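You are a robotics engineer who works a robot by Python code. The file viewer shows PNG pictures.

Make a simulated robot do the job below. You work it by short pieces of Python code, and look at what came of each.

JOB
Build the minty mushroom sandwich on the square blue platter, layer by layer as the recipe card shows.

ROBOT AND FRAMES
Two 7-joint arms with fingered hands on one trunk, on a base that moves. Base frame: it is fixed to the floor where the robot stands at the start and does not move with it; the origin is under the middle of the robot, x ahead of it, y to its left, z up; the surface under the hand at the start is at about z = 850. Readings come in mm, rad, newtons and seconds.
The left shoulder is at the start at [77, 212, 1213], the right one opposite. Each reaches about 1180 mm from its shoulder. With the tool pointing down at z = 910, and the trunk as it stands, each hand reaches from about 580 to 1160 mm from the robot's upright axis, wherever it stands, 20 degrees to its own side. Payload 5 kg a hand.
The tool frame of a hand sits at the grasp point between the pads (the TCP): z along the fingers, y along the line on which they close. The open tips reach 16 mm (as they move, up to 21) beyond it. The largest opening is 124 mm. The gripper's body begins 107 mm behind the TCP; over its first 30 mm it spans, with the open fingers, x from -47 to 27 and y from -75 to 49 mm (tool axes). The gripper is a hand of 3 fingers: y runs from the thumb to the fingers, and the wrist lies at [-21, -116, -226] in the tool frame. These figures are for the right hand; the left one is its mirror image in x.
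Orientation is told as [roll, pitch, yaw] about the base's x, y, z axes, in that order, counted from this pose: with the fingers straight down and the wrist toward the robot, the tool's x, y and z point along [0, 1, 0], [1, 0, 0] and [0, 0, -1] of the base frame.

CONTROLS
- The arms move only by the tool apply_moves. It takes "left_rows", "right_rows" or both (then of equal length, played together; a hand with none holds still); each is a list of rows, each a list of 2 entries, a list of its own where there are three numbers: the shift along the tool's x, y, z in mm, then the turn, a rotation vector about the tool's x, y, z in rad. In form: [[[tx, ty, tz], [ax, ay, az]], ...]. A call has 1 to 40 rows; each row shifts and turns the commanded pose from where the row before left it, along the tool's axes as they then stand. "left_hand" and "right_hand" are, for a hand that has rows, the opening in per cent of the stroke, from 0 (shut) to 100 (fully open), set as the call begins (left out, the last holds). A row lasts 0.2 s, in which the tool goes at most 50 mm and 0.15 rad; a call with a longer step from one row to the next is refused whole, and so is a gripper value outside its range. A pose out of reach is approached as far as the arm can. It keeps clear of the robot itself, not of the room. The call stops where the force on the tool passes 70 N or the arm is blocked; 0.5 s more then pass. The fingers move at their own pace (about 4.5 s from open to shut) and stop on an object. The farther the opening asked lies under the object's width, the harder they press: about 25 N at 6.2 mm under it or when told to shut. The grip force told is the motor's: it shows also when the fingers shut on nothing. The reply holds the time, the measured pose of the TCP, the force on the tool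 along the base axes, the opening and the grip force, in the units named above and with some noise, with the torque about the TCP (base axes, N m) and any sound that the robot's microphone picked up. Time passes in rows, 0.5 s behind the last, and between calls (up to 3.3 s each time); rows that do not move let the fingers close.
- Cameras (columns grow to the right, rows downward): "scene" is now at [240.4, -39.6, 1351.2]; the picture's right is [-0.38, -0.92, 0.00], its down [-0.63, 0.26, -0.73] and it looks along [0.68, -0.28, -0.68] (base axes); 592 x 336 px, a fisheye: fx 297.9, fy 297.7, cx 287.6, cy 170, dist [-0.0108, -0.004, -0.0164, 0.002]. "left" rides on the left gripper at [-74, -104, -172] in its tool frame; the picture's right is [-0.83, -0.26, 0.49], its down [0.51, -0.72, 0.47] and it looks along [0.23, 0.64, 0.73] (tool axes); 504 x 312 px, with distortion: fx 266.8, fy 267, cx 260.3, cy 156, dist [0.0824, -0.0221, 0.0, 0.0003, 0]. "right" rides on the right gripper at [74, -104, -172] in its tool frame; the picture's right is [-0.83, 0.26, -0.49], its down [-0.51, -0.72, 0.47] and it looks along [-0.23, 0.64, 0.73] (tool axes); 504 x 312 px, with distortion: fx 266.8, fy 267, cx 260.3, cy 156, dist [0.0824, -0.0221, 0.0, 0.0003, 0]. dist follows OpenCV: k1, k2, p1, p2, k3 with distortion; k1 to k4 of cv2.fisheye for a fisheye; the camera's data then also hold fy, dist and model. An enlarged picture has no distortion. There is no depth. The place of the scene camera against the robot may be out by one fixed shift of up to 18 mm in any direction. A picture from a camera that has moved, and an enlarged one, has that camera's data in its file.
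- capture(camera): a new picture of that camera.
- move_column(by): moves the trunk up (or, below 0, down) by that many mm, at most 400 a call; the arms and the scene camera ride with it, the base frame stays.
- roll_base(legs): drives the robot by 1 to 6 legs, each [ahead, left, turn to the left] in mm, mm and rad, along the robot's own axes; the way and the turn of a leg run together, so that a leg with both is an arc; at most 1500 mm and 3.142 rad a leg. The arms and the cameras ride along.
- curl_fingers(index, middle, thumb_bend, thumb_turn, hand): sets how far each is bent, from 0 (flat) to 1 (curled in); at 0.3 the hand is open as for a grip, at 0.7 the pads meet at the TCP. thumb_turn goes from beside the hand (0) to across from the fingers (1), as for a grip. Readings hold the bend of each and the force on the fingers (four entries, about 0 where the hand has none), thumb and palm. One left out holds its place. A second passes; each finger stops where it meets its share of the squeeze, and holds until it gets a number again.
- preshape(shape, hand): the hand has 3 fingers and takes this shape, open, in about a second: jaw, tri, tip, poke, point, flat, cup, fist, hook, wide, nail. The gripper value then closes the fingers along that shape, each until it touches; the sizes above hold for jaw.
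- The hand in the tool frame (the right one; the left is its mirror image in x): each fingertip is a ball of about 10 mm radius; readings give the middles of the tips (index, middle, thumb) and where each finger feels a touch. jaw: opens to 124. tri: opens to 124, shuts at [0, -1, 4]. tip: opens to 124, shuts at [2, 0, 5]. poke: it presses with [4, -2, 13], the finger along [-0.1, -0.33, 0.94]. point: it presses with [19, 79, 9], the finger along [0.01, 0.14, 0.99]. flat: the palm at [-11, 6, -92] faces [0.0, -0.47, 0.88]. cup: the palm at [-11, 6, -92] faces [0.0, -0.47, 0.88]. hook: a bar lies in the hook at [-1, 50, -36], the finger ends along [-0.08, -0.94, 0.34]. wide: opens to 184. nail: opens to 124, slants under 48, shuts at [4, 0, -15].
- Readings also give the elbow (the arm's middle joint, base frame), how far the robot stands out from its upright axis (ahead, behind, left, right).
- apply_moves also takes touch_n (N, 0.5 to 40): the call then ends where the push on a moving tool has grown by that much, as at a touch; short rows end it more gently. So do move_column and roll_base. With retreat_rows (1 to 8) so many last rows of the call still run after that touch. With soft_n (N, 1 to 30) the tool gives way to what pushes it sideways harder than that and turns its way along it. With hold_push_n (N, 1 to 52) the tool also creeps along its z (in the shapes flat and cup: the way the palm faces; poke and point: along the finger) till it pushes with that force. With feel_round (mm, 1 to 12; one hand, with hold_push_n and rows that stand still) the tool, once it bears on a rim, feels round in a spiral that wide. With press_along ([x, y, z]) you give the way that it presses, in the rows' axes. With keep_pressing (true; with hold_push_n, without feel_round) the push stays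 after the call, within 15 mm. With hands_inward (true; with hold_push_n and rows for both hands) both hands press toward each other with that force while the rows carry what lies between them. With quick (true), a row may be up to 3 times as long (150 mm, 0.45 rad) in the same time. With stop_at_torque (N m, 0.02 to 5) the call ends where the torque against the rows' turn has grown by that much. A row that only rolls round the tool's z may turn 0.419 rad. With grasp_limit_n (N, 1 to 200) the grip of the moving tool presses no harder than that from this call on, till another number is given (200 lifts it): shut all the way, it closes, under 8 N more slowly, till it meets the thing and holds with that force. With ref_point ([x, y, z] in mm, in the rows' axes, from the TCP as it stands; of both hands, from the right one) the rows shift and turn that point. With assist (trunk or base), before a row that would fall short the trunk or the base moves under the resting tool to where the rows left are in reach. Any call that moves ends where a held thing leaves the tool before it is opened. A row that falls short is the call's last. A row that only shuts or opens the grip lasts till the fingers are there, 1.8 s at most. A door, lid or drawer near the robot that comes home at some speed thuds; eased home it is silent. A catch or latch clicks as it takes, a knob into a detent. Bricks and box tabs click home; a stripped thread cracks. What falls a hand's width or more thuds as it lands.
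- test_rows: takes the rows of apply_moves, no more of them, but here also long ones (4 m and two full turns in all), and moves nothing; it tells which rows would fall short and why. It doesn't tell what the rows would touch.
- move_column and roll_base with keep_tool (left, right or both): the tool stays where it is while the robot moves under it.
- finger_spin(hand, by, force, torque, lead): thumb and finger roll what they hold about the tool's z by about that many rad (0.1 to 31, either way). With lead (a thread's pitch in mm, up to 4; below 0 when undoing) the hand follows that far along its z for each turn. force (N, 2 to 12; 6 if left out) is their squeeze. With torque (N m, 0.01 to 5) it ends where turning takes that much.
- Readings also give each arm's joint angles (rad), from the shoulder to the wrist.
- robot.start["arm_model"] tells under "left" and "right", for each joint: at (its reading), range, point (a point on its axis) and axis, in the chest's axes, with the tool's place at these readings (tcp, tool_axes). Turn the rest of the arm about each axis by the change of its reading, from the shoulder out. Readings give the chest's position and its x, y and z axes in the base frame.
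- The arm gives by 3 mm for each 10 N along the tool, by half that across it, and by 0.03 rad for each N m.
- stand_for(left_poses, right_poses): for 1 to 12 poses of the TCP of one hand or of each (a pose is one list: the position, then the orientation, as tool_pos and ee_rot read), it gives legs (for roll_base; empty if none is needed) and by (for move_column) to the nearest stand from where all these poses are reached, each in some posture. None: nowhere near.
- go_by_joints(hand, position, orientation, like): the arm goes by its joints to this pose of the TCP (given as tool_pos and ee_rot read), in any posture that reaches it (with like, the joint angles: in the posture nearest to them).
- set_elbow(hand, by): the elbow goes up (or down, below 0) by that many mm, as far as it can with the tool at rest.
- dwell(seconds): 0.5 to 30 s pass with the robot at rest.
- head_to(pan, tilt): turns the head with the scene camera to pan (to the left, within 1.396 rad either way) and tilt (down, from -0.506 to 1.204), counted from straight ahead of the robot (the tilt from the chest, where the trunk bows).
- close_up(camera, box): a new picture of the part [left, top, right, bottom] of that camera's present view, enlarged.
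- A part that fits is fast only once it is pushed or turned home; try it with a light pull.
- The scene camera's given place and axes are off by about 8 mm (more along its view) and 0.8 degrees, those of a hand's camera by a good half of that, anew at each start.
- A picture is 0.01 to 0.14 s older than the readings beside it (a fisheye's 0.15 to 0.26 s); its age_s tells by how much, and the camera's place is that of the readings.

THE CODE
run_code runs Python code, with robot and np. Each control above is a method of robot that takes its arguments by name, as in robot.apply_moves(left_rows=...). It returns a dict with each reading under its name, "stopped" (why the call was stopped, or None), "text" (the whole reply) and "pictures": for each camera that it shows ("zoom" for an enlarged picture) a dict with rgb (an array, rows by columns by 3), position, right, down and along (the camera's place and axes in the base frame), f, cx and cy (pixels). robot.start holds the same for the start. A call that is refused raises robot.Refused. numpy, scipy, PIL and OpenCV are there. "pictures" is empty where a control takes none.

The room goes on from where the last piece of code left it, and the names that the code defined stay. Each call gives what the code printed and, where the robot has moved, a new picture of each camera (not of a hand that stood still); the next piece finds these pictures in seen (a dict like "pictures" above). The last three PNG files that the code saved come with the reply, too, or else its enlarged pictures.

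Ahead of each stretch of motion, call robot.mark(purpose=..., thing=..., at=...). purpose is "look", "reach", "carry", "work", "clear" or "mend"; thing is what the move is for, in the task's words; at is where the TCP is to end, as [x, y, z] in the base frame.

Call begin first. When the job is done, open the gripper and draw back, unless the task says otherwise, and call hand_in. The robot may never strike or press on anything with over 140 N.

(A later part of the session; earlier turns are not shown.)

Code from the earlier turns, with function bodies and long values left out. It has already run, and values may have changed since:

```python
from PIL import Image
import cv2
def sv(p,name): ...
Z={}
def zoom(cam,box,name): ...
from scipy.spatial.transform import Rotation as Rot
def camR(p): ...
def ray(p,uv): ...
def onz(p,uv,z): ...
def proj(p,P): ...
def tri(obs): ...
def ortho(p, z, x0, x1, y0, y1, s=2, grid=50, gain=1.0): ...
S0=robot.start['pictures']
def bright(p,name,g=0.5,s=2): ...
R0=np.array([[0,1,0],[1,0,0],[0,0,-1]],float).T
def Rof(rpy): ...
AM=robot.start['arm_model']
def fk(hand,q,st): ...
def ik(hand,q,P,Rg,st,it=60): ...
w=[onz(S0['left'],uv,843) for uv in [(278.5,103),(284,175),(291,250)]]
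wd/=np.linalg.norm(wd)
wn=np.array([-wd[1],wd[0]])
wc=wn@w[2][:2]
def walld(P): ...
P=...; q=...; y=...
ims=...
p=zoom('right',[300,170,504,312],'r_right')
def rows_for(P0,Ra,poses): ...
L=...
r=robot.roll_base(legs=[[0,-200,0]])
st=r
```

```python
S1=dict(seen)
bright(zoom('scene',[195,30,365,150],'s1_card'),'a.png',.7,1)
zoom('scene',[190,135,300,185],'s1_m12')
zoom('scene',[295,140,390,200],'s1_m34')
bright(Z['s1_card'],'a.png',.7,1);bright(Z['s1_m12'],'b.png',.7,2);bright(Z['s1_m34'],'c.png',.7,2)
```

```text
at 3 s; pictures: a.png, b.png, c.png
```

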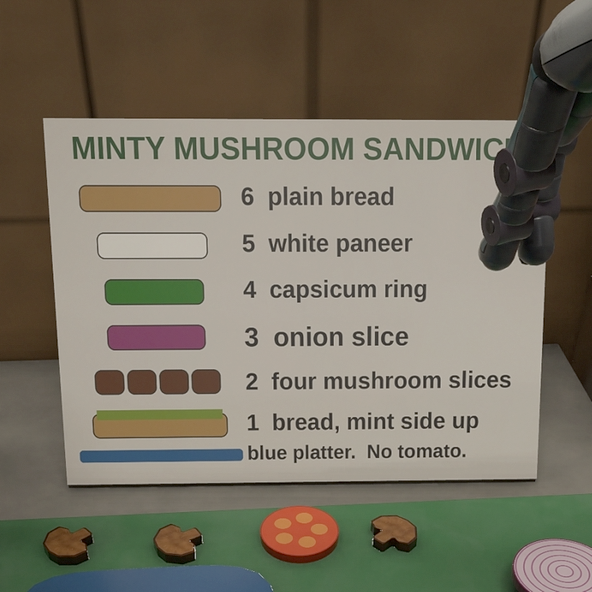

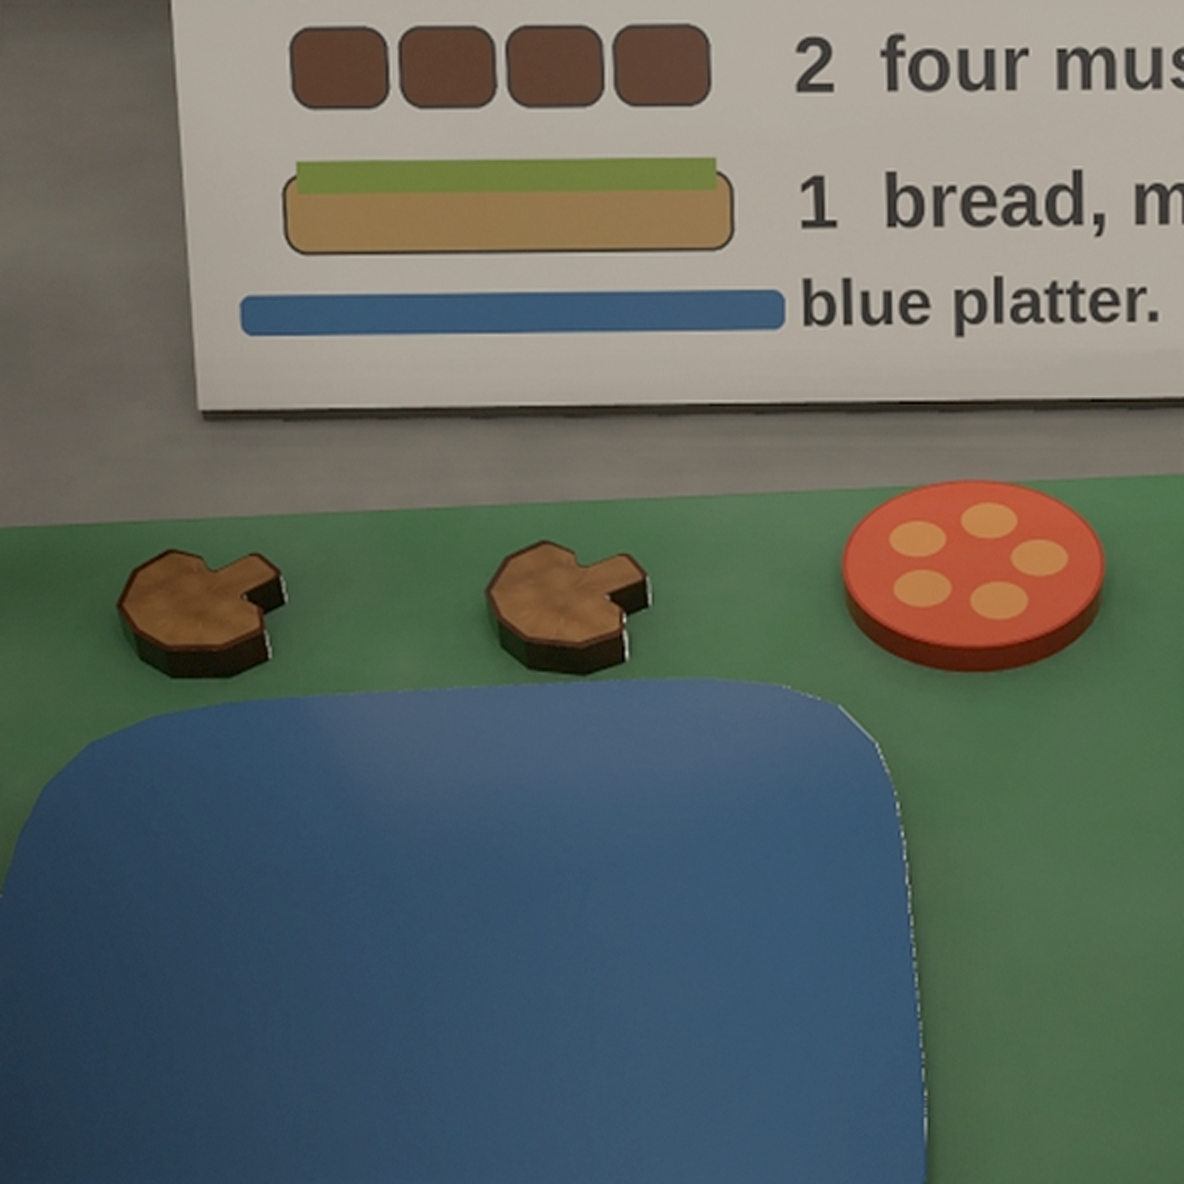

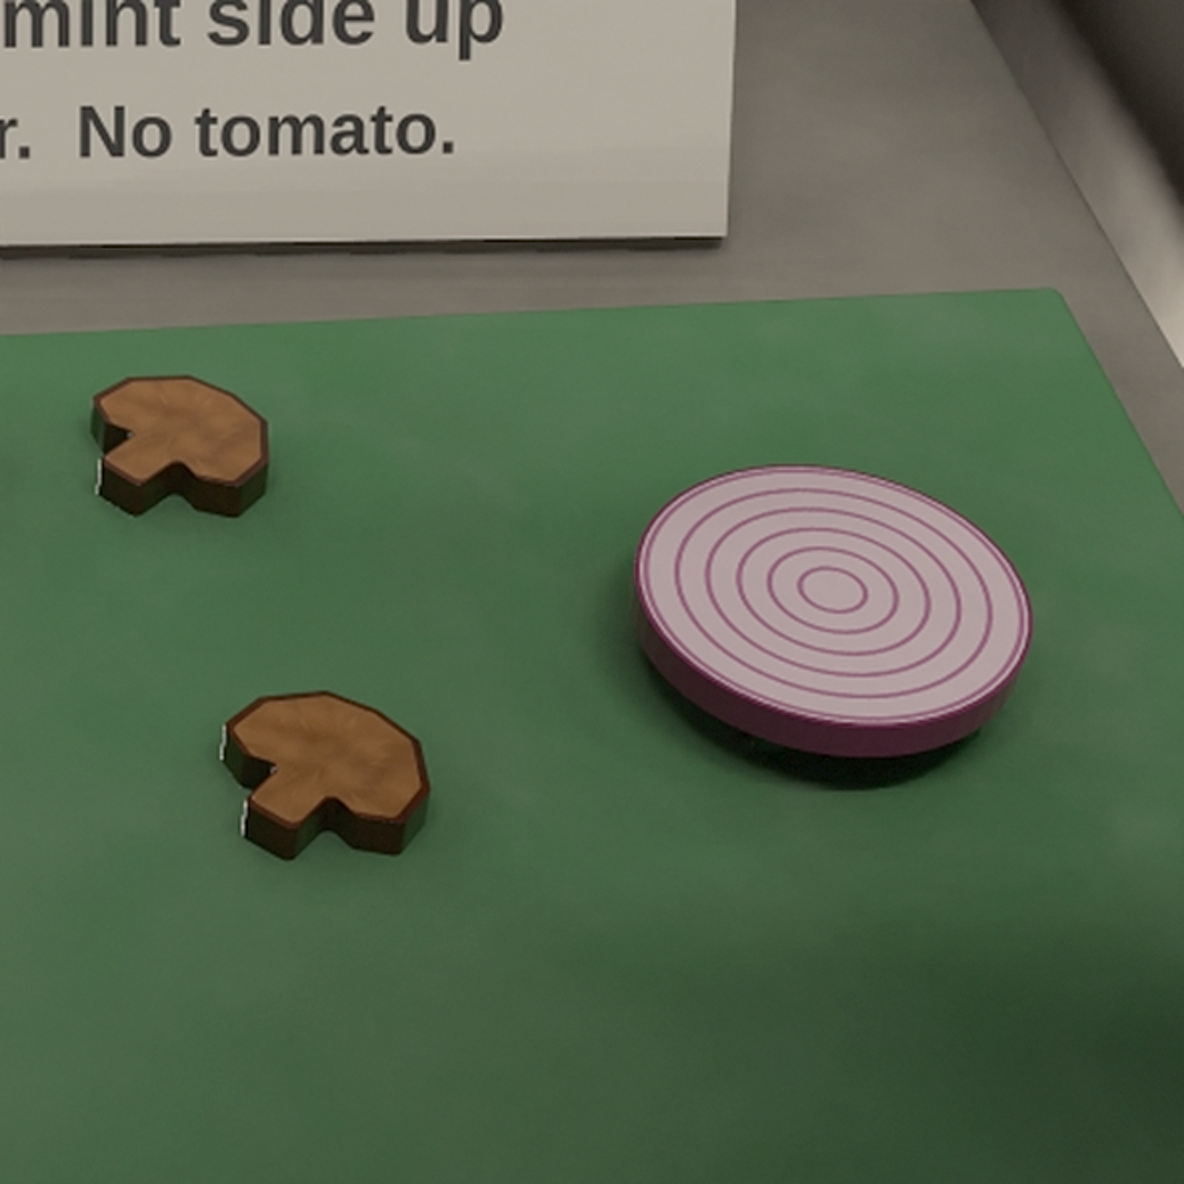

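```python
zoom('right',[0,0,190,140],'r1_l')
zoom('right',[130,125,290,275],'r1_m')
zoom('left',[270,170,504,312],'l1_m')
bright(Z['r1_l'],'a.png',.7,2);bright(Z['r1_m'],'b.png',.7,2);bright(Z['l1_m'],'c.png',.7,2)
```

```text
at 3 s; pictures: a.png, b.png, c.png
```

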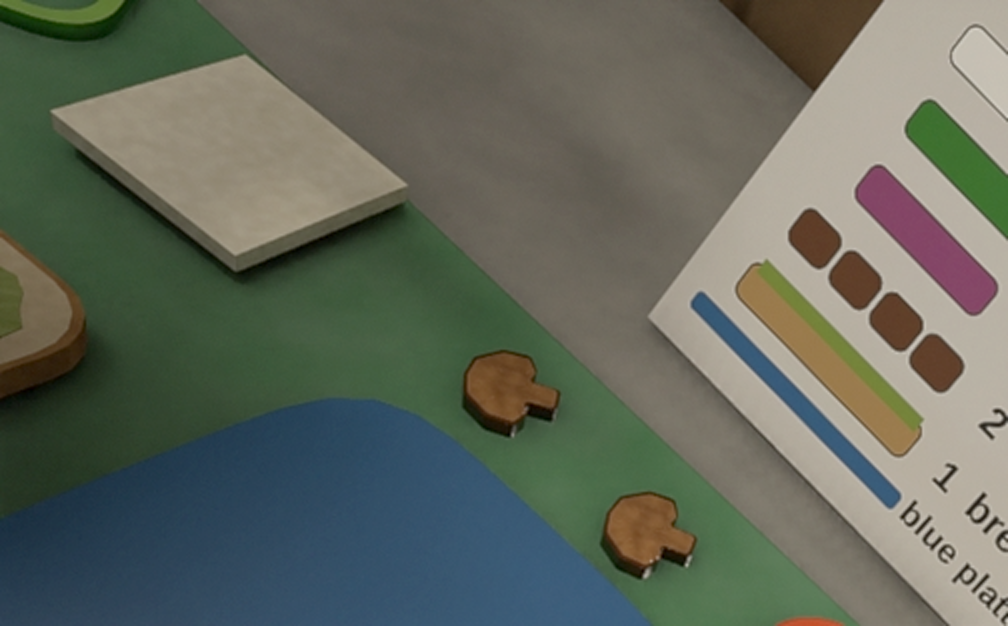

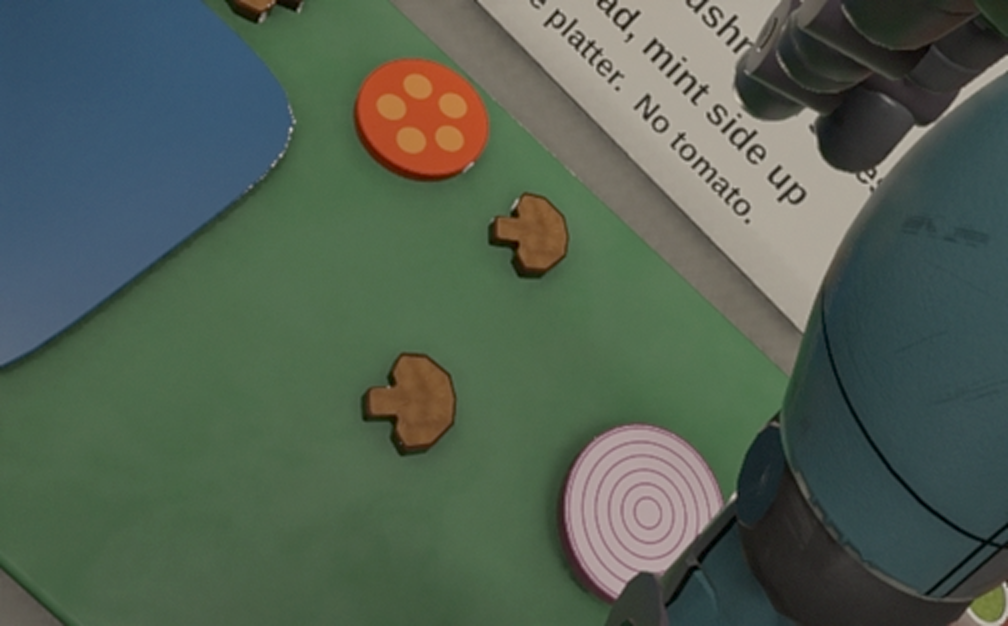

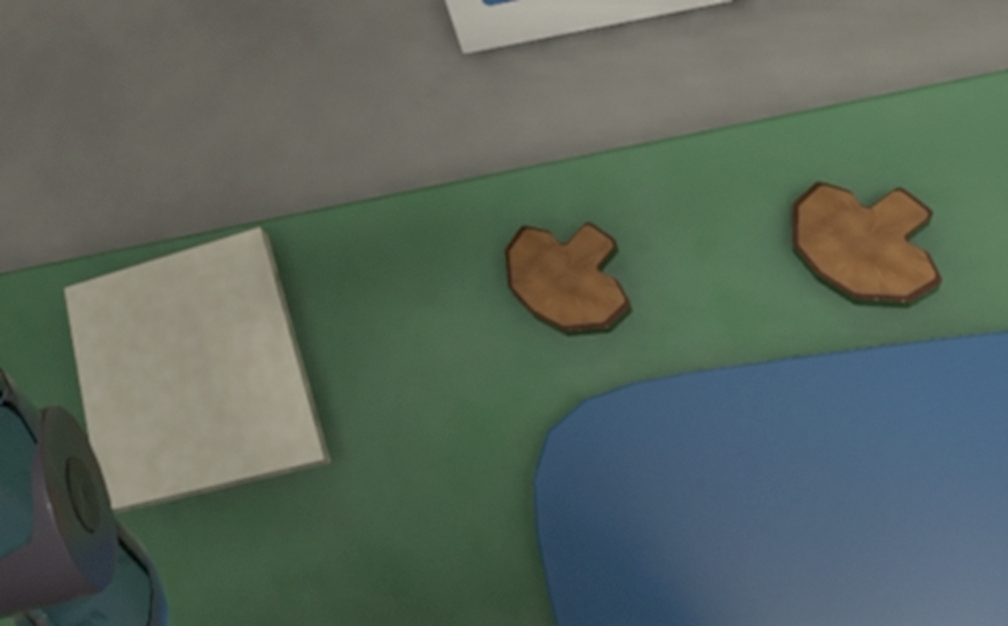

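```python
from scipy.optimize import least_squares
OBS=[]
def add(cam,key,sc,**pts):
    for n,uv in pts.items(): OBS.append((cam,key,n,(np.array(uv,float)+.5)/sc-.5))
add('scene','s_l',1,A=(212.5,187),B=(332,176),C=(342.5,249),D=(215,261))
add('right','r_l',1,A=(266,92.5),B=(325,139),C=(277,177),D=(211,126.5),K=(401.5,180))
add('left','l_l',1,A=(266.5,78),B=(369,44),C=(424.5,137),D=(306.5,168))
add('right','r1_l',2,A=(246,55),B=(408,185),C=(236,257),D=(51,110),K=(649,317),M1=(558,398),M2=(694,545))
add('left','l1_m',2,A=(65,289),B=(261,227),C=(324,460),K=(464,53),M1=(602,231),M2=(916,200))
add('right','r1_m',2,T=(424,115.2),O=(647,513),M3=(495,229),M4=(368,403))
add('scene','s1_m12',2,T=(973.2,560.6),K=(199,409),M1=(271,563),M2=(638,563))
add('scene','s1_m34',2,O=(833,590),M3=(120,471),M4=(269,812),K2=(726,236))
add('scene','s_m12',1,K=(114,171),M1=(207,263.5),M2=(449,264.5))
add('scene','s_m34',1,O=(427.5,300),M3=(78.5,252.5),M4=(187.5,398),K2=(322,151.5))
add('scene','s_plate',1,T=(496.4,64))
add('right','r_m',1,T=(373,153))
CAL={c:np.zeros(6) for c in ['scene','left','right']}
def fix(p,cam,cal=None):
    c=(cal or CAL)[cam]; R=camR(p); q=dict(p); q['position']=np.array(p['position'])+R@c[:3]
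    R2=R@Rot.from_rotvec(c[3:]).as_matrix(); q['right'],q['down'],q['along']=R2.T; return q
EXTRA=[]
def BA(verbose=True):
    global CAL,PT
    names=sorted({o[2] for o in OBS if sum(1 for x in OBS if x[2]==o[2])>1}); obs=[o for o in OBS if o[2] in names]
    X0=[tri([(Z[k],uv) for c,k,n,uv in obs if n==m])[0] for m in names]
    cams=list(CAL)
    views=sorted({(c,tuple(np.round(Z[k]['position']/3))) for c,k,n,uv in obs})
    nv=len(views)
    dirs=[camR(Z[k]).T@ray(Z[k],uv)[1] for c,k,n,uv in obs]
    def res(x):
        cal={c:x[6*i:6*i+6] for i,c in enumerate(cams)}; V=x[18:18+6*nv].reshape(-1,6); P=dict(zip(names,x[18+6*nv:].reshape(-1,3))); out=[]
        for (c,k,n,uv),d in zip(obs,dirs):
            vi=views.index((c,tuple(np.round(Z[k]['position']/3))))
            p=fix(Z[k],c,{c:cal[c]+V[vi]}); v=camR(p).T@(P[n]-p['position']); v=v/np.linalg.norm(v)
            out+=list((v-d)/(0.7/max(p['f'],300)+.0003))
        for c in cams: out+=list(cal[c][:3]/(10 if c=='scene' else 3))+list(cal[c][3:]/(.01 if c=='scene' else .005))
        out+=list((V/np.array([.4,.4,.4,.001,.001,.001])).ravel())
        zs=[P[m][2] for m in ['M1','M2','M3','M4']]; out+=list((zs-np.mean(zs))/.3)
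        zs=[P[m][2] for m in 'ABCD']; out+=list((zs-np.mean(zs))/.3)
        for f in EXTRA: out+=list(f(cal,P))
        return np.array(out)
    s=least_squares(res,np.r_[np.zeros(18+6*nv),np.ravel(X0)],x_scale='jac')
    sd=np.sqrt(np.diag(np.linalg.inv(s.jac.T@s.jac)))
    CAL={c:s.x[6*i:6*i+6] for i,c in enumerate(cams)}; PT=dict(zip(names,s.x[18+6*nv:].reshape(-1,3)))
    if verbose:
        print('cost',s.cost,len(s.fun)); print(CAL)
        for n,e in zip(names,sd[18+6*nv:].reshape(-1,3)): print(n,PT[n].round(1),e.round(1))
        for o,e in zip(obs,np.linalg.norm(s.fun[:3*len(obs)].reshape(-1,3),axis=1)):
            if e>2.2: print('outlier',o[:3],round(e,1))
BA()
```

```text
cost 15.15516446173317 203
{'scene': array([ 4.295, -3.335,  8.22 ,  0.007,  0.008, -0.018]), 'left': array([-0.037,  0.016, -2.031,  0.002,  0.002,  0.005]), 'right': array([-1.269, -0.502,  1.125,  0.002, -0.002,  0.002])}
A [916.2 -98.5 875.1] [3.  2.8 2.9]
B [ 901.1 -182.4  875.1] [2.9 2.7 2.8]
C [ 817.2 -166.8  875. ] [2.7 2.6 2.8]
D [832.9 -83.7 875.1] [2.8 2.7 2.8]
K [ 938.7 -283.9  848.2] [3.2 2.8 3.2]
K2 [ 796.2 -678.6  852.1] [4.7 4.5 4.9]
M1 [ 848.5 -287.5  864.8] [2.9 2.7 2.9]
M2 [ 817.  -370.4  864.8] [2.8 2.7 2.9]
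M3 [ 754.7 -502.   864.8] [2.8 2.8 3. ]
M4 [ 653.1 -487.6  864.9] [2.6 2.7 2.9]
O [ 659.5 -614.8  876.3] [3.  3.1 3.6]
T [ 790.1 -447.6  864. ] [3.  2.7 3.2]
at 3 s; pictures: none, as the robot has not moved
```

```python
def F(k):
    return fix(Z[k],{'s':'scene','r':'right','l':'left'}[k[0]])
Z['l0']=S0['left'];Z['r0']=S0['right'];Z['s0']=S0['scene'];Z['l1']=S1['left'];Z['r1']=S1['right'];Z['s1']=S1['scene']
def om(keys,z,x0,x1,y0,y1,s,name,grid=10,gain=1.6):
    Image.fromarray(np.hstack([ortho(F(k),z,x0,x1,y0,y1,s,grid,gain) for k in keys])).save(name+'.png')
om(['s_bread','r_l'],879.5,640,800,-180,-20,4,'a')
om(['s_plate','r_m'],868,560,830,-420,-160,2.5,'b',20)
om(['l_l','r_l'],879.5,690,860,-170,110,2.5,'c',20)
```

```text
at 3 s; pictures: a.png, b.png, c.png
```

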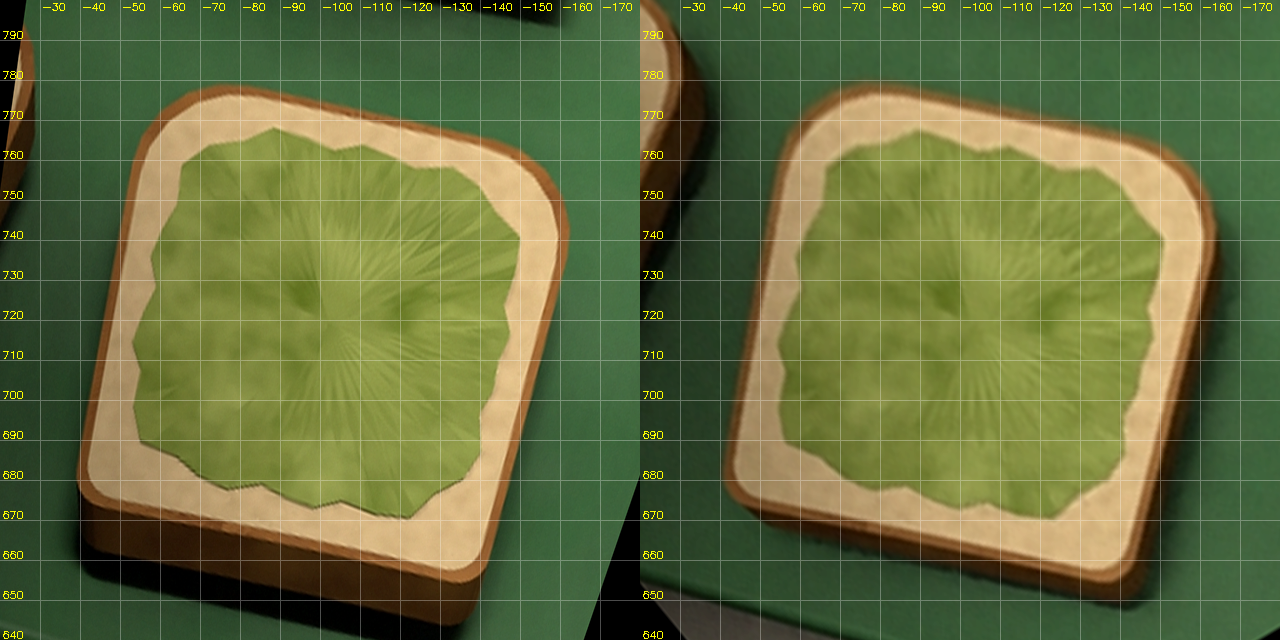

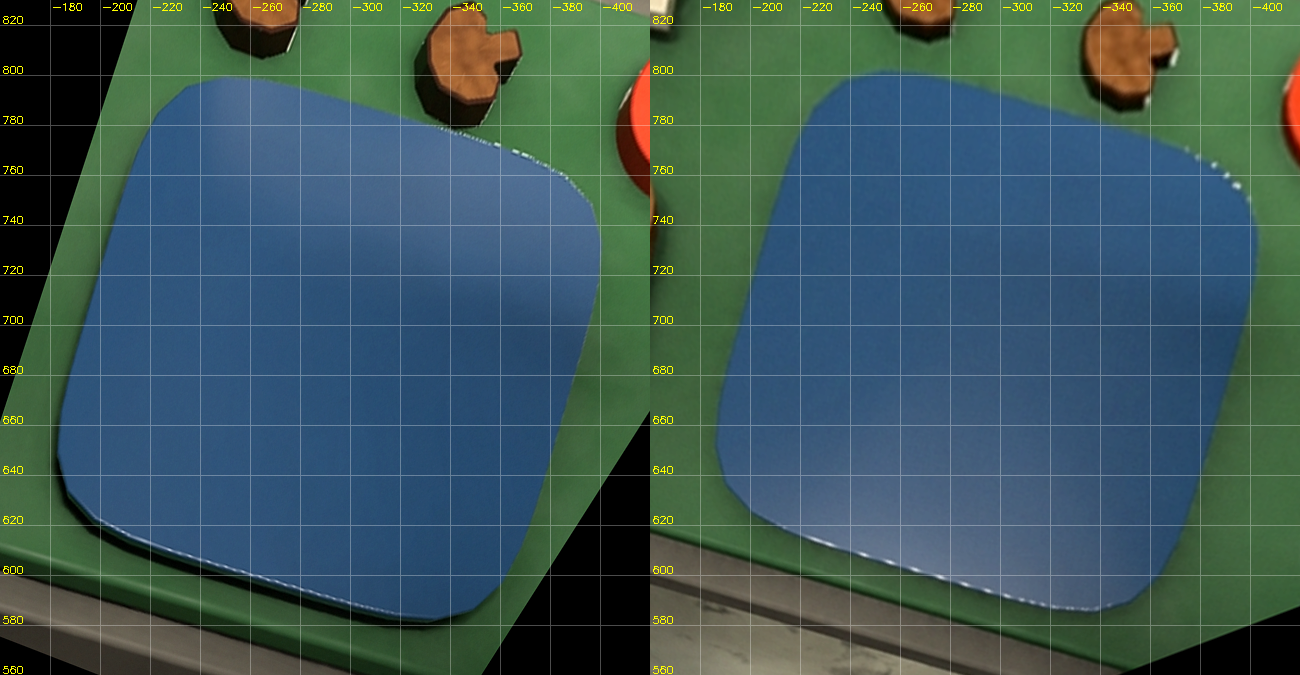

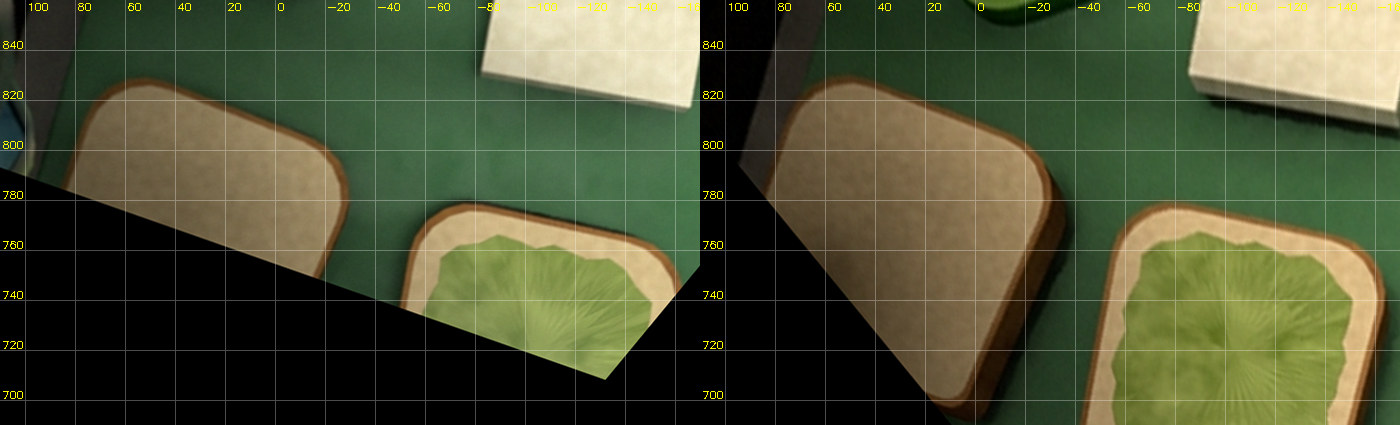

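```python
from scipy.spatial.transform import Slerp
from scipy.ndimage import gaussian_filter1d
def pose(h): return np.array(st[h+'_tool_pos'],float),Rof(st[h+'_ee_rot'])
def plan(h,way,rpy=None,step=35,n=None,rs=0.09,smooth=12,turn=(0,1)):
    P,R=pose(h); W=np.vstack([P]+[np.array(w,float) for w in way]); R2=R if rpy is None else Rof(rpy)
    d=np.r_[0,np.cumsum(np.linalg.norm(np.diff(W,axis=0),axis=1)+1e-6)]; L=d[-1]
    m=max(int(L),20); s=np.linspace(0,L,m); C=np.stack([np.interp(s,d,W[:,i]) for i in range(3)],1)
    if len(W)>2 and smooth:
        E=np.vstack([2*C[0]-C[:0:-1],C,2*C[-1]-C[-2::-1]]); C=gaussian_filter1d(E,smooth,axis=0)[m-1:2*m-1]
    ang=Rot.from_matrix(R.T@R2).magnitude()
    if n is None: n=int(np.ceil(max(1.5*L/step,1.5*ang/rs/(turn[1]-turn[0]),2)))
    u=np.linspace(0,1,n+1)[1:]; e=3*u**2-2*u**3
    v=np.clip((u-turn[0])/(turn[1]-turn[0]),0,1); er=3*v**2-2*v**3
    Ps=np.stack([np.interp(e*L,s,C[:,i]) for i in range(3)],1); Ps[-1]=W[-1]
    Rs=Slerp([0,1],Rot.from_matrix([R,R2]))(er).as_matrix()
    return rows_for(P,R,list(zip(Ps,Rs)))
def show(h,r=None):
    r=r or st
    print('t',r['t'],'stopped',r['stopped'])
    for k in ['tool_pos','ee_rot','force','gripper_width','grasp_force','finger forces','fingertips','joint angles','elbow']: print(' ',k,r.get(h+'_'+k))
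    for l in r['text'].split('\n'):
        k=l.split(':')[0]
        if k not in robot.start: print('  >>',l)
def go(**kw):
    global st
    r=robot.apply_moves(**kw); st={**st,**r}; return r
rows=plan('left',[[722,-105,975],[718,-101.5,925]],[0,0,-.206],smooth=20)
print(len(rows),robot.test_rows(left_rows=rows)['text'])
robot.mark(purpose='reach',thing='bread, mint side up',at=[718,-101.5,881])
go(left_rows=rows); show('left'); print(st['chest position'],walld(st['left_elbow']))
```

```text
12 every row is in reach
left fingertips at the last pose, as now bent (base frame): [[783.0, -124.0, 922.0], [789.0, -100.0, 921.0], [645.0, -86.0, 924.0]]
t 5.6 stopped None
  tool_pos [715.2, -101.4, 924.6]
  ee_rot [0.001, -0.002, -0.202]
  force [-1.4, 0.8, 1.0]
  gripper_width 123.6
  grasp_force 0.1
  finger forces [0.0, 0.0, 0.0, 0.0, 0.0, 0.0]
  fingertips [[-8.5, 71.0, 4.0], [15.7, 70.9, 5.2], [-0.5, -72.2, 1.8]]
  joint angles [1.012, 0.068, -0.22, 2.053, 0.166, -1.878, 0.113]
  elbow [341.1, 40.3, 811.3]
  >> left joints allow a turn about the tool's z of: [3.84, -1.222]
[60.2, -195.5, 1222.3] 213.2840675080996
at 6 s; pictures: scene, left
```

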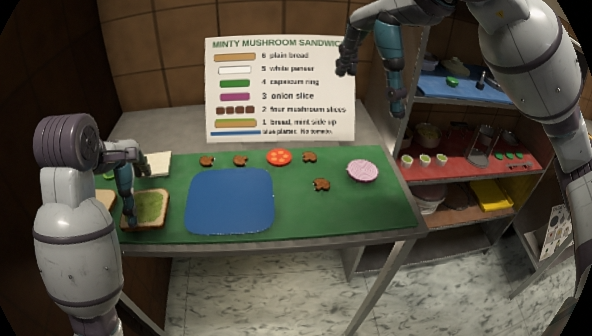

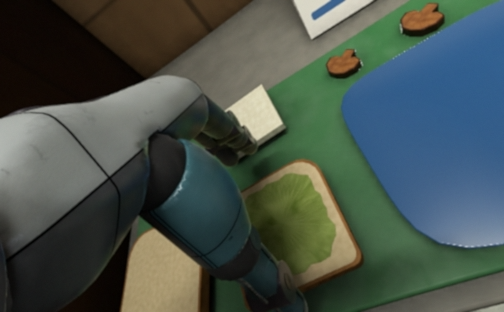

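```python
Z['l2']=seen['left']
zoom('left',[220,0,460,150],'l2_a'); zoom('left',[200,130,400,312],'l2_b'); zoom('scene',[90,135,200,245],'s2_a')
bright(Z['l2_a'],'a.png',.7,2);bright(Z['l2_b'],'b.png',.7,2);bright(Z['s2_a'],'c.png',.7,2)
print(Z['l2']['position'],Z['l2_a']['position'],Z['l2_b']['position'])
```

```text
[ 599.2 -152.5 1096.3] [ 599.2 -152.5 1096.3] [ 599.2 -152.5 1096.3]
at 6 s; pictures: a.png, b.png, c.png
```

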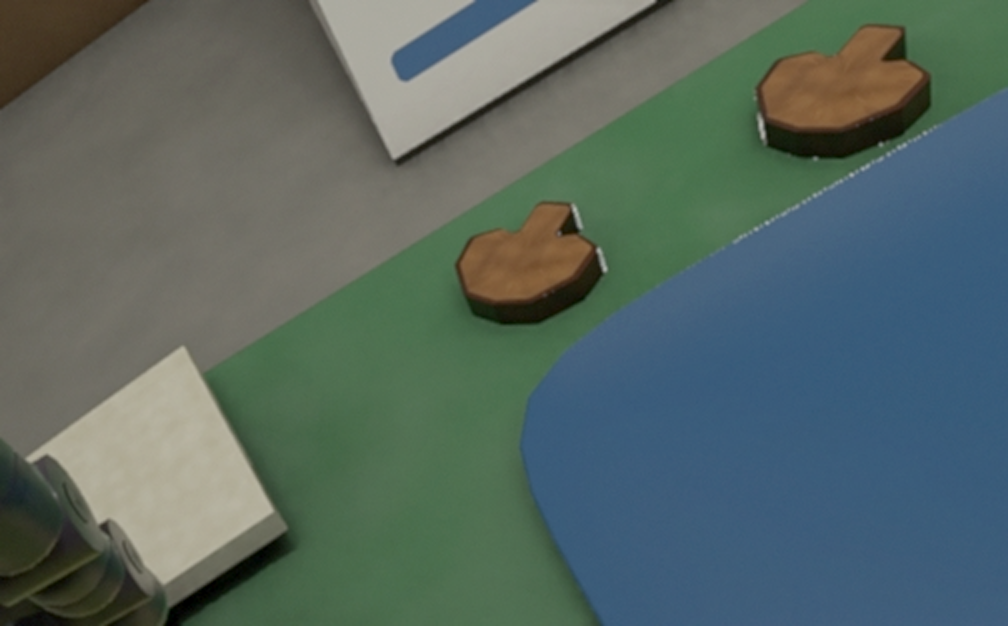

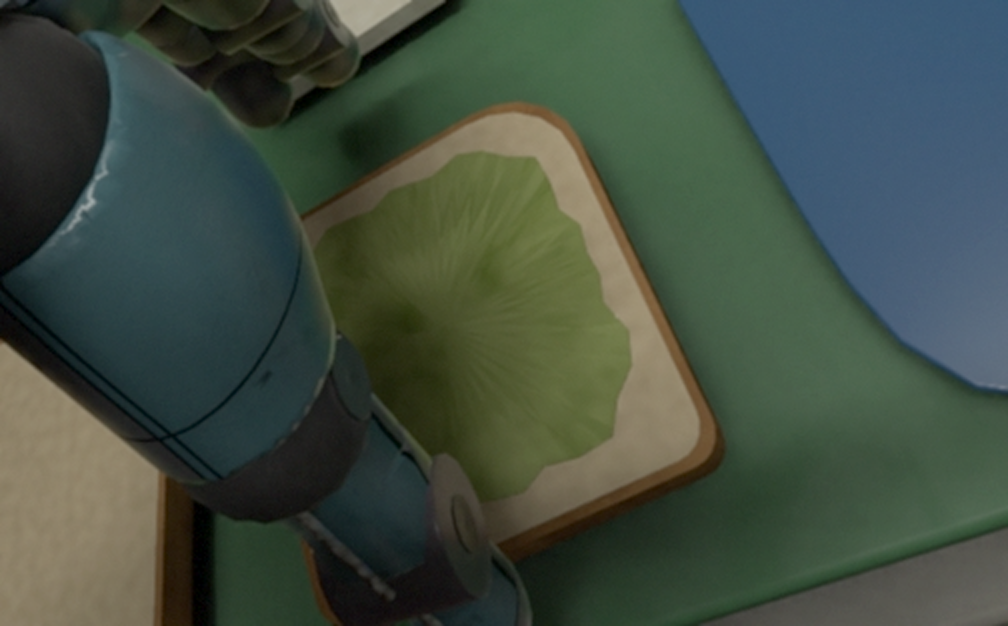

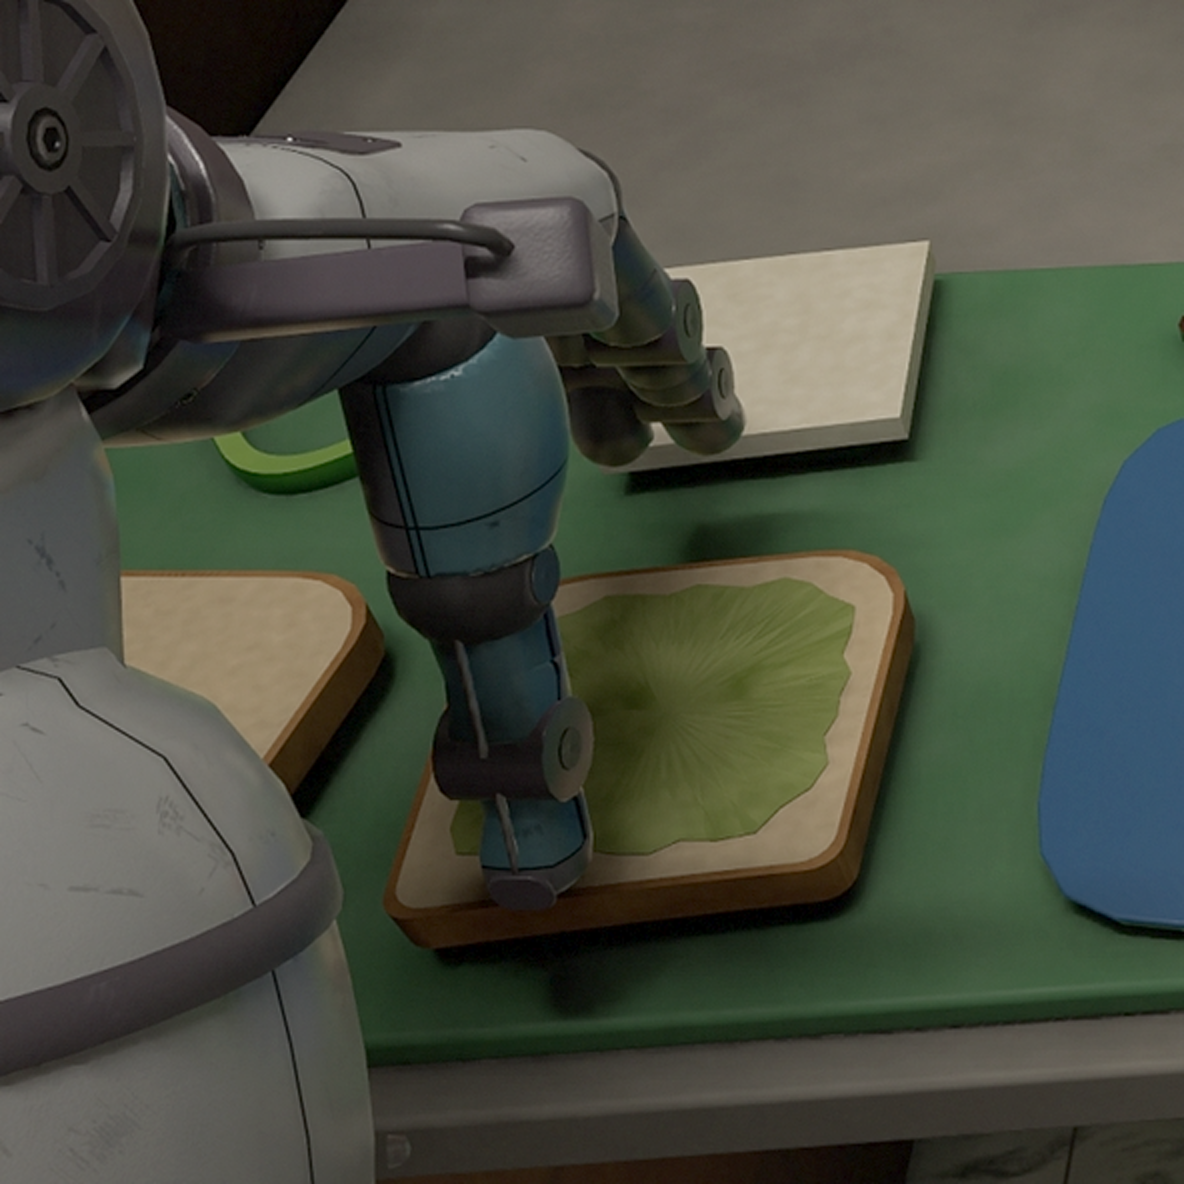

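```python
add('left','l2_a',2,B=(184,346),C=(277,511),K=(394,159),M1=(555,203),M2=(884,25.5))
add('left','l2_b',2,G1=(535,157),G2=(613,435))
add('scene','s2_a',2,B=(929,240),C=(902,417),G1=(855,607),G2=(755,833))
add('scene','s_bread',1,G1=(438.5,192),G2=(412,375))
BA()
def tips(h,s=None):
    s=s or st; return np.array(s[h+'_tool_pos'])+np.array(s[h+'_fingertips'])@Rof(s[h+'_ee_rot']).T
def overlay(k,h,name,s=None,sc=2,pts=None):
    p=F(k); im=cv2.resize((255*(p['rgb']/255.)**.6).astype(np.uint8),None,fx=sc,fy=sc,interpolation=cv2.INTER_CUBIC)
    for T in tips(h,s):
        d=T-p['position']; d/=np.linalg.norm(d); a=np.cross(d,[0,0,1]);a/=np.linalg.norm(a);b=np.cross(d,a)
        c=np.array([T+10*(np.cos(t)*a+np.sin(t)*b) for t in np.linspace(0,6.28,40)])
        cv2.polylines(im,[np.round((proj(p,c)+.5)*sc-.5).astype(np.int32)],True,(255,0,0),1)
    for c in (pts or []): cv2.polylines(im,[np.round((proj(p,c)+.5)*sc-.5).astype(np.int32)],True,(255,255,0),1)
    Image.fromarray(im).save(name+'.png')
st2=dict(st)
overlay('l2_b','left','a');overlay('s2_a','left','b')
om(['s2_a','l2_b'],PT['G1'][2],640,800,-180,-20,4,'c')
```

```text
cost 23.87183471235059 248
{'scene': array([ 5.065, -1.695, 11.647,  0.01 ,  0.01 , -0.019]), 'left': array([ 0.243,  0.775, -3.296,  0.006,  0.004,  0.004]), 'right': array([-0.047, -0.234,  1.968,  0.002, -0.001,  0.001])}
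A [ 916.4 -100.8  875.8] [2.5 2.4 2.5]
B [ 901.4 -184.3  875.9] [2.5 2.4 2.5]
C [ 817.4 -169.   875.8] [2.3 2.3 2.5]
D [832.9 -86.  875.9] [2.4 2.3 2.5]
G1 [ 737.3 -152.2  882.8] [2.6 2.2 3. ]
G2 [ 668.6 -124.9  881.8] [2.3 2.2 2.9]
K [ 939.3 -286.2  848.4] [2.6 2.5 2.8]
K2 [ 796.9 -679.9  853. ] [4.5 4.4 4.4]
M1 [ 849.1 -289.5  865. ] [2.4 2.4 2.6]
M2 [ 817.5 -372.5  865. ] [2.4 2.4 2.6]
M3 [ 755.7 -503.8  865. ] [2.5 2.6 2.6]
M4 [ 654.1 -489.3  865. ] [2.3 2.5 2.6]
O [ 660.7 -616.4  876.4] [2.7 2.9 3.2]
T [ 790.9 -449.5  864.2] [2.7 2.5 2.9]
at 6 s; pictures: a.png, b.png, c.png
```

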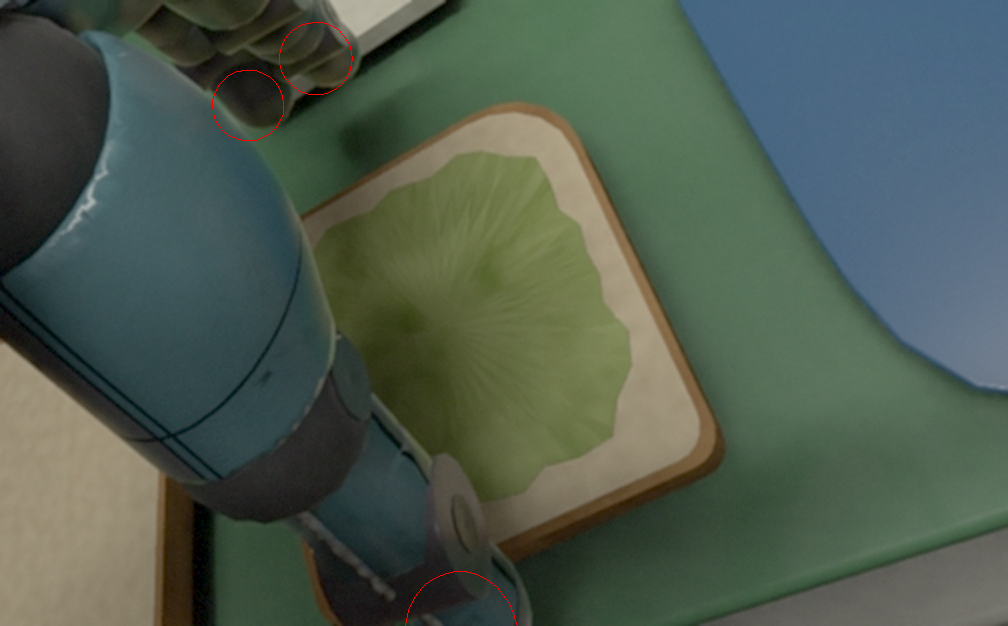

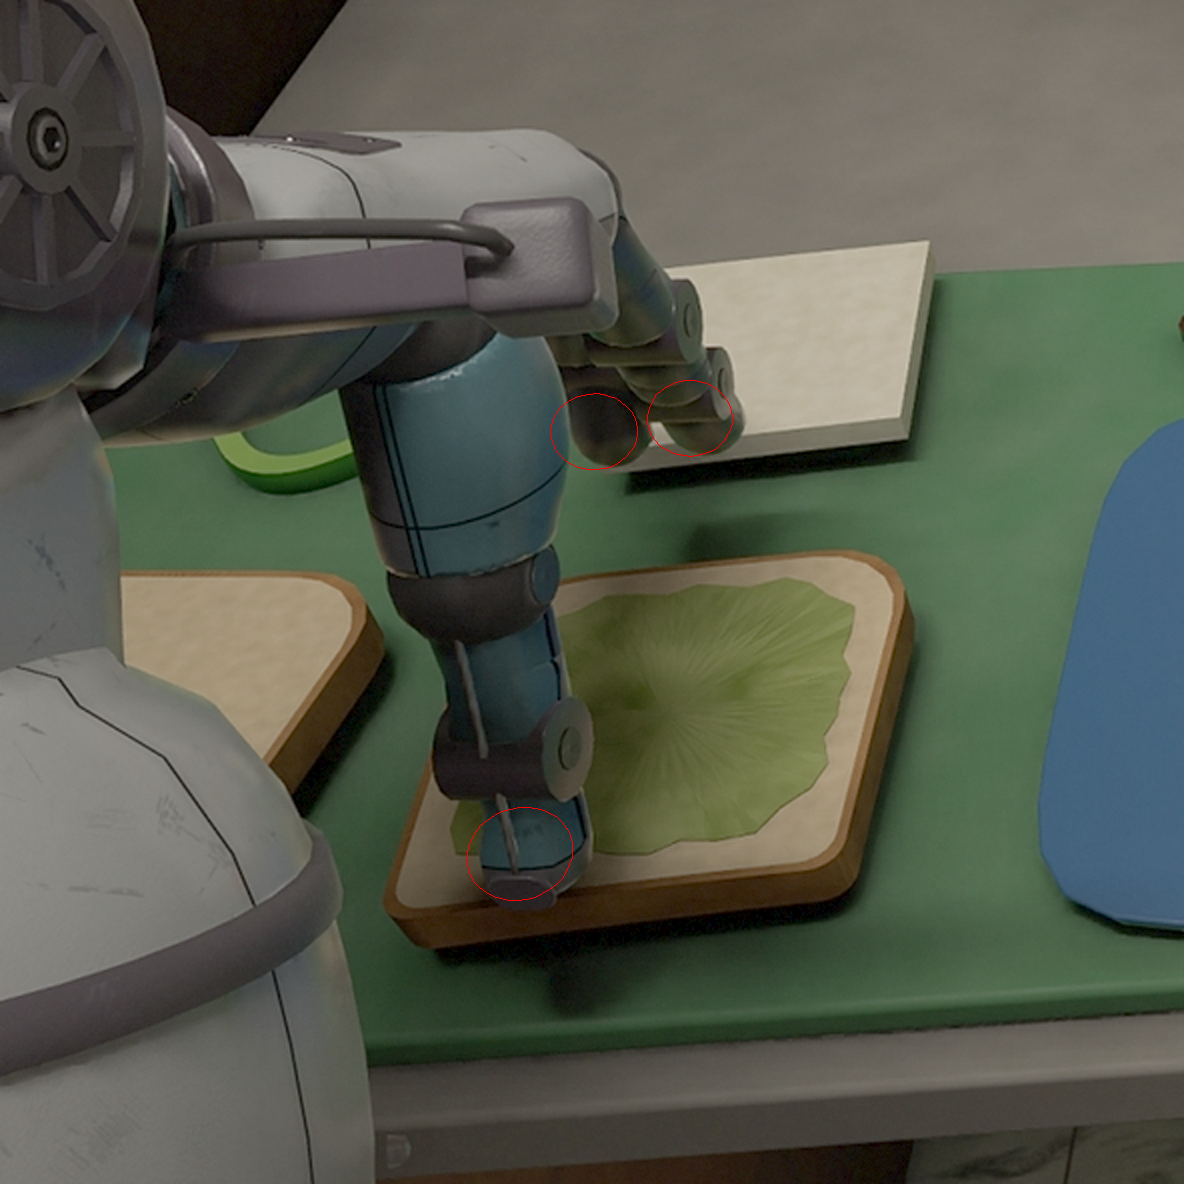

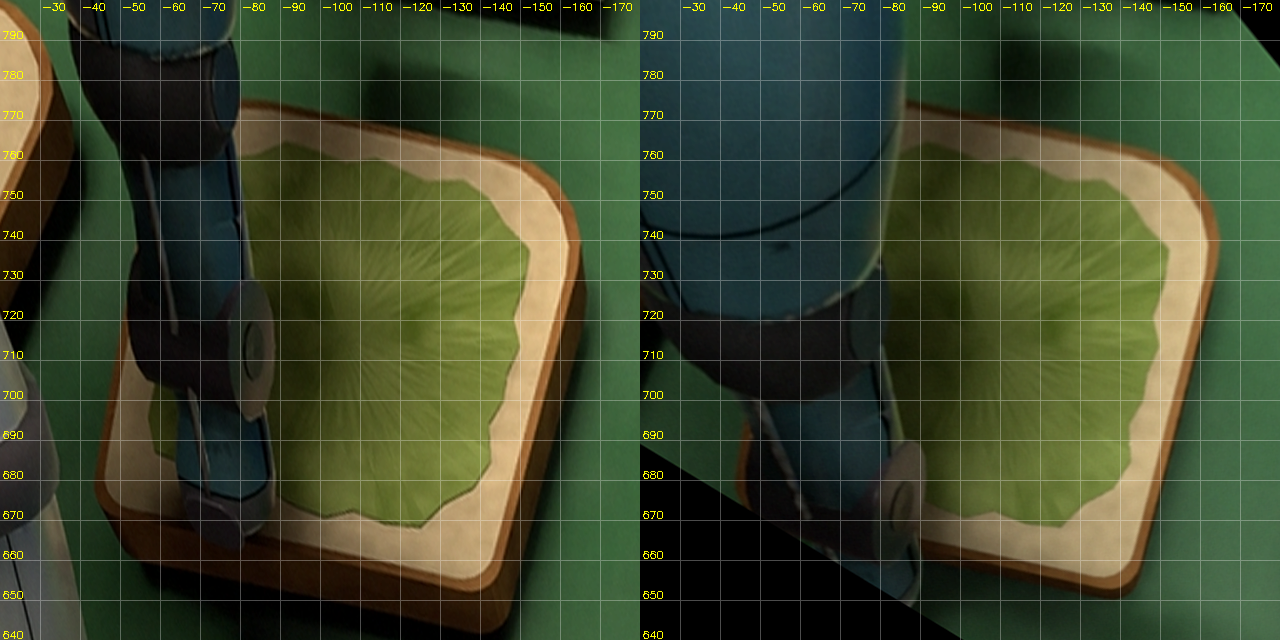

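```python
KNOWN=[]
def addk(cam,key,sc,uv,P,sig=1.2):
    uv=(np.array(uv,float)+.5)/sc-.5; KNOWN.append((cam,key,camR(Z[key]).T@ray(Z[key],uv)[1],np.array(P),sig))
def kres(cal,P):
    out=[]
    for c,k,d,X,sig in KNOWN:
        p=fix(Z[k],c,cal); v=camR(p).T@(X-p['position']); out+=list((v-d*np.linalg.norm(v))/sig)
    return out
EXTRA=[kres]
T=tips('left',st2)
addk('scene','s2_a',2,(705,416),T[0]);addk('scene','s2_a',2,(611,428),T[1]);addk('scene','s2_a',2,(534,853),T[2])
addk('left','l2_b',2,(324,51),T[0]);addk('left','l2_b',2,(256,90),T[1])
T=tips('right',st2)
addk('scene','s1_card',1,(497,252),T[0]);addk('scene','s1_card',1,(537,247),T[1])
addk('right','r1_m',2,(777,78),T[0]);addk('right','r1_m',2,(860,127),T[1])
T=tips('right',robot.start)
addk('scene','s_card',1,(270,309),T[0]);addk('scene','s_card',1,(310,303),T[1]);addk('scene','s_card',1,(462,438),T[2])
BA(); print(np.round(kres(CAL,None),1).reshape(-1,3))
overlay('r1_m','right','a');overlay('s2_a','left','b')
om(['s2_a','l2_b'],PT['G1'][2]-.5,640,800,-180,-20,4,'c')
```

```text
cost 33.633678572514214 284
{'scene': array([ 6.123, -5.907,  5.505,  0.004,  0.008, -0.02 ]), 'left': array([-1.073,  3.327, -7.348,  0.006,  0.003,  0.005]), 'right': array([-1.643,  2.131, -1.807,  0.005, -0.002,  0.002])}
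A [912.2 -98.4 878.6] [1.7 0.8 1.5]
B [ 897.1 -181.8  878.6] [1.7 0.7 1.5]
C [ 813.3 -166.6  878.6] [1.5 0.7 1.5]
D [828.8 -83.7 878.7] [1.6 0.8 1.5]
G1 [ 732.3 -149.8  887.3] [1.8 0.6 1.9]
G2 [ 664.2 -122.7  886.1] [1.4 0.7 1.7]
K [ 935.4 -283.6  850.6] [2.  0.9 1.8]
K2 [ 794.  -678.2  854.2] [4.1 3.6 3.9]
M1 [ 845.1 -287.   867.6] [1.7 0.7 1.5]
M2 [ 813.5 -370.   867.7] [1.6 0.8 1.5]
M3 [ 751.7 -501.6  867.7] [1.6 1.1 1.5]
M4 [ 650.5 -487.5  867.7] [1.4 1.  1.5]
O [ 656.5 -613.8  879.9] [2.  1.7 2.3]
T [ 787.  -447.2  866.8] [2.  1.1 2. ]
[[-0.4  0.3 -0.2]
 [-0.4  0.6 -0.2]
 [ 0.5 -0.6  0.4]
 [-0.4 -0.5 -0.1]
 [-0.1  1.3 -0. ]
 [ 0.3 -0.3 -0.2]
 [-0.1 -1.  -0.4]
 [-1.   0.2  0.1]
 [-0.3  0.7  0. ]
 [ 0.5  0.  -0.1]
 [ 0.3 -0.3 -0.2]
 [ 0.3 -0.3 -0.2]]
at 6 s; pictures: a.png, b.png, c.png
```

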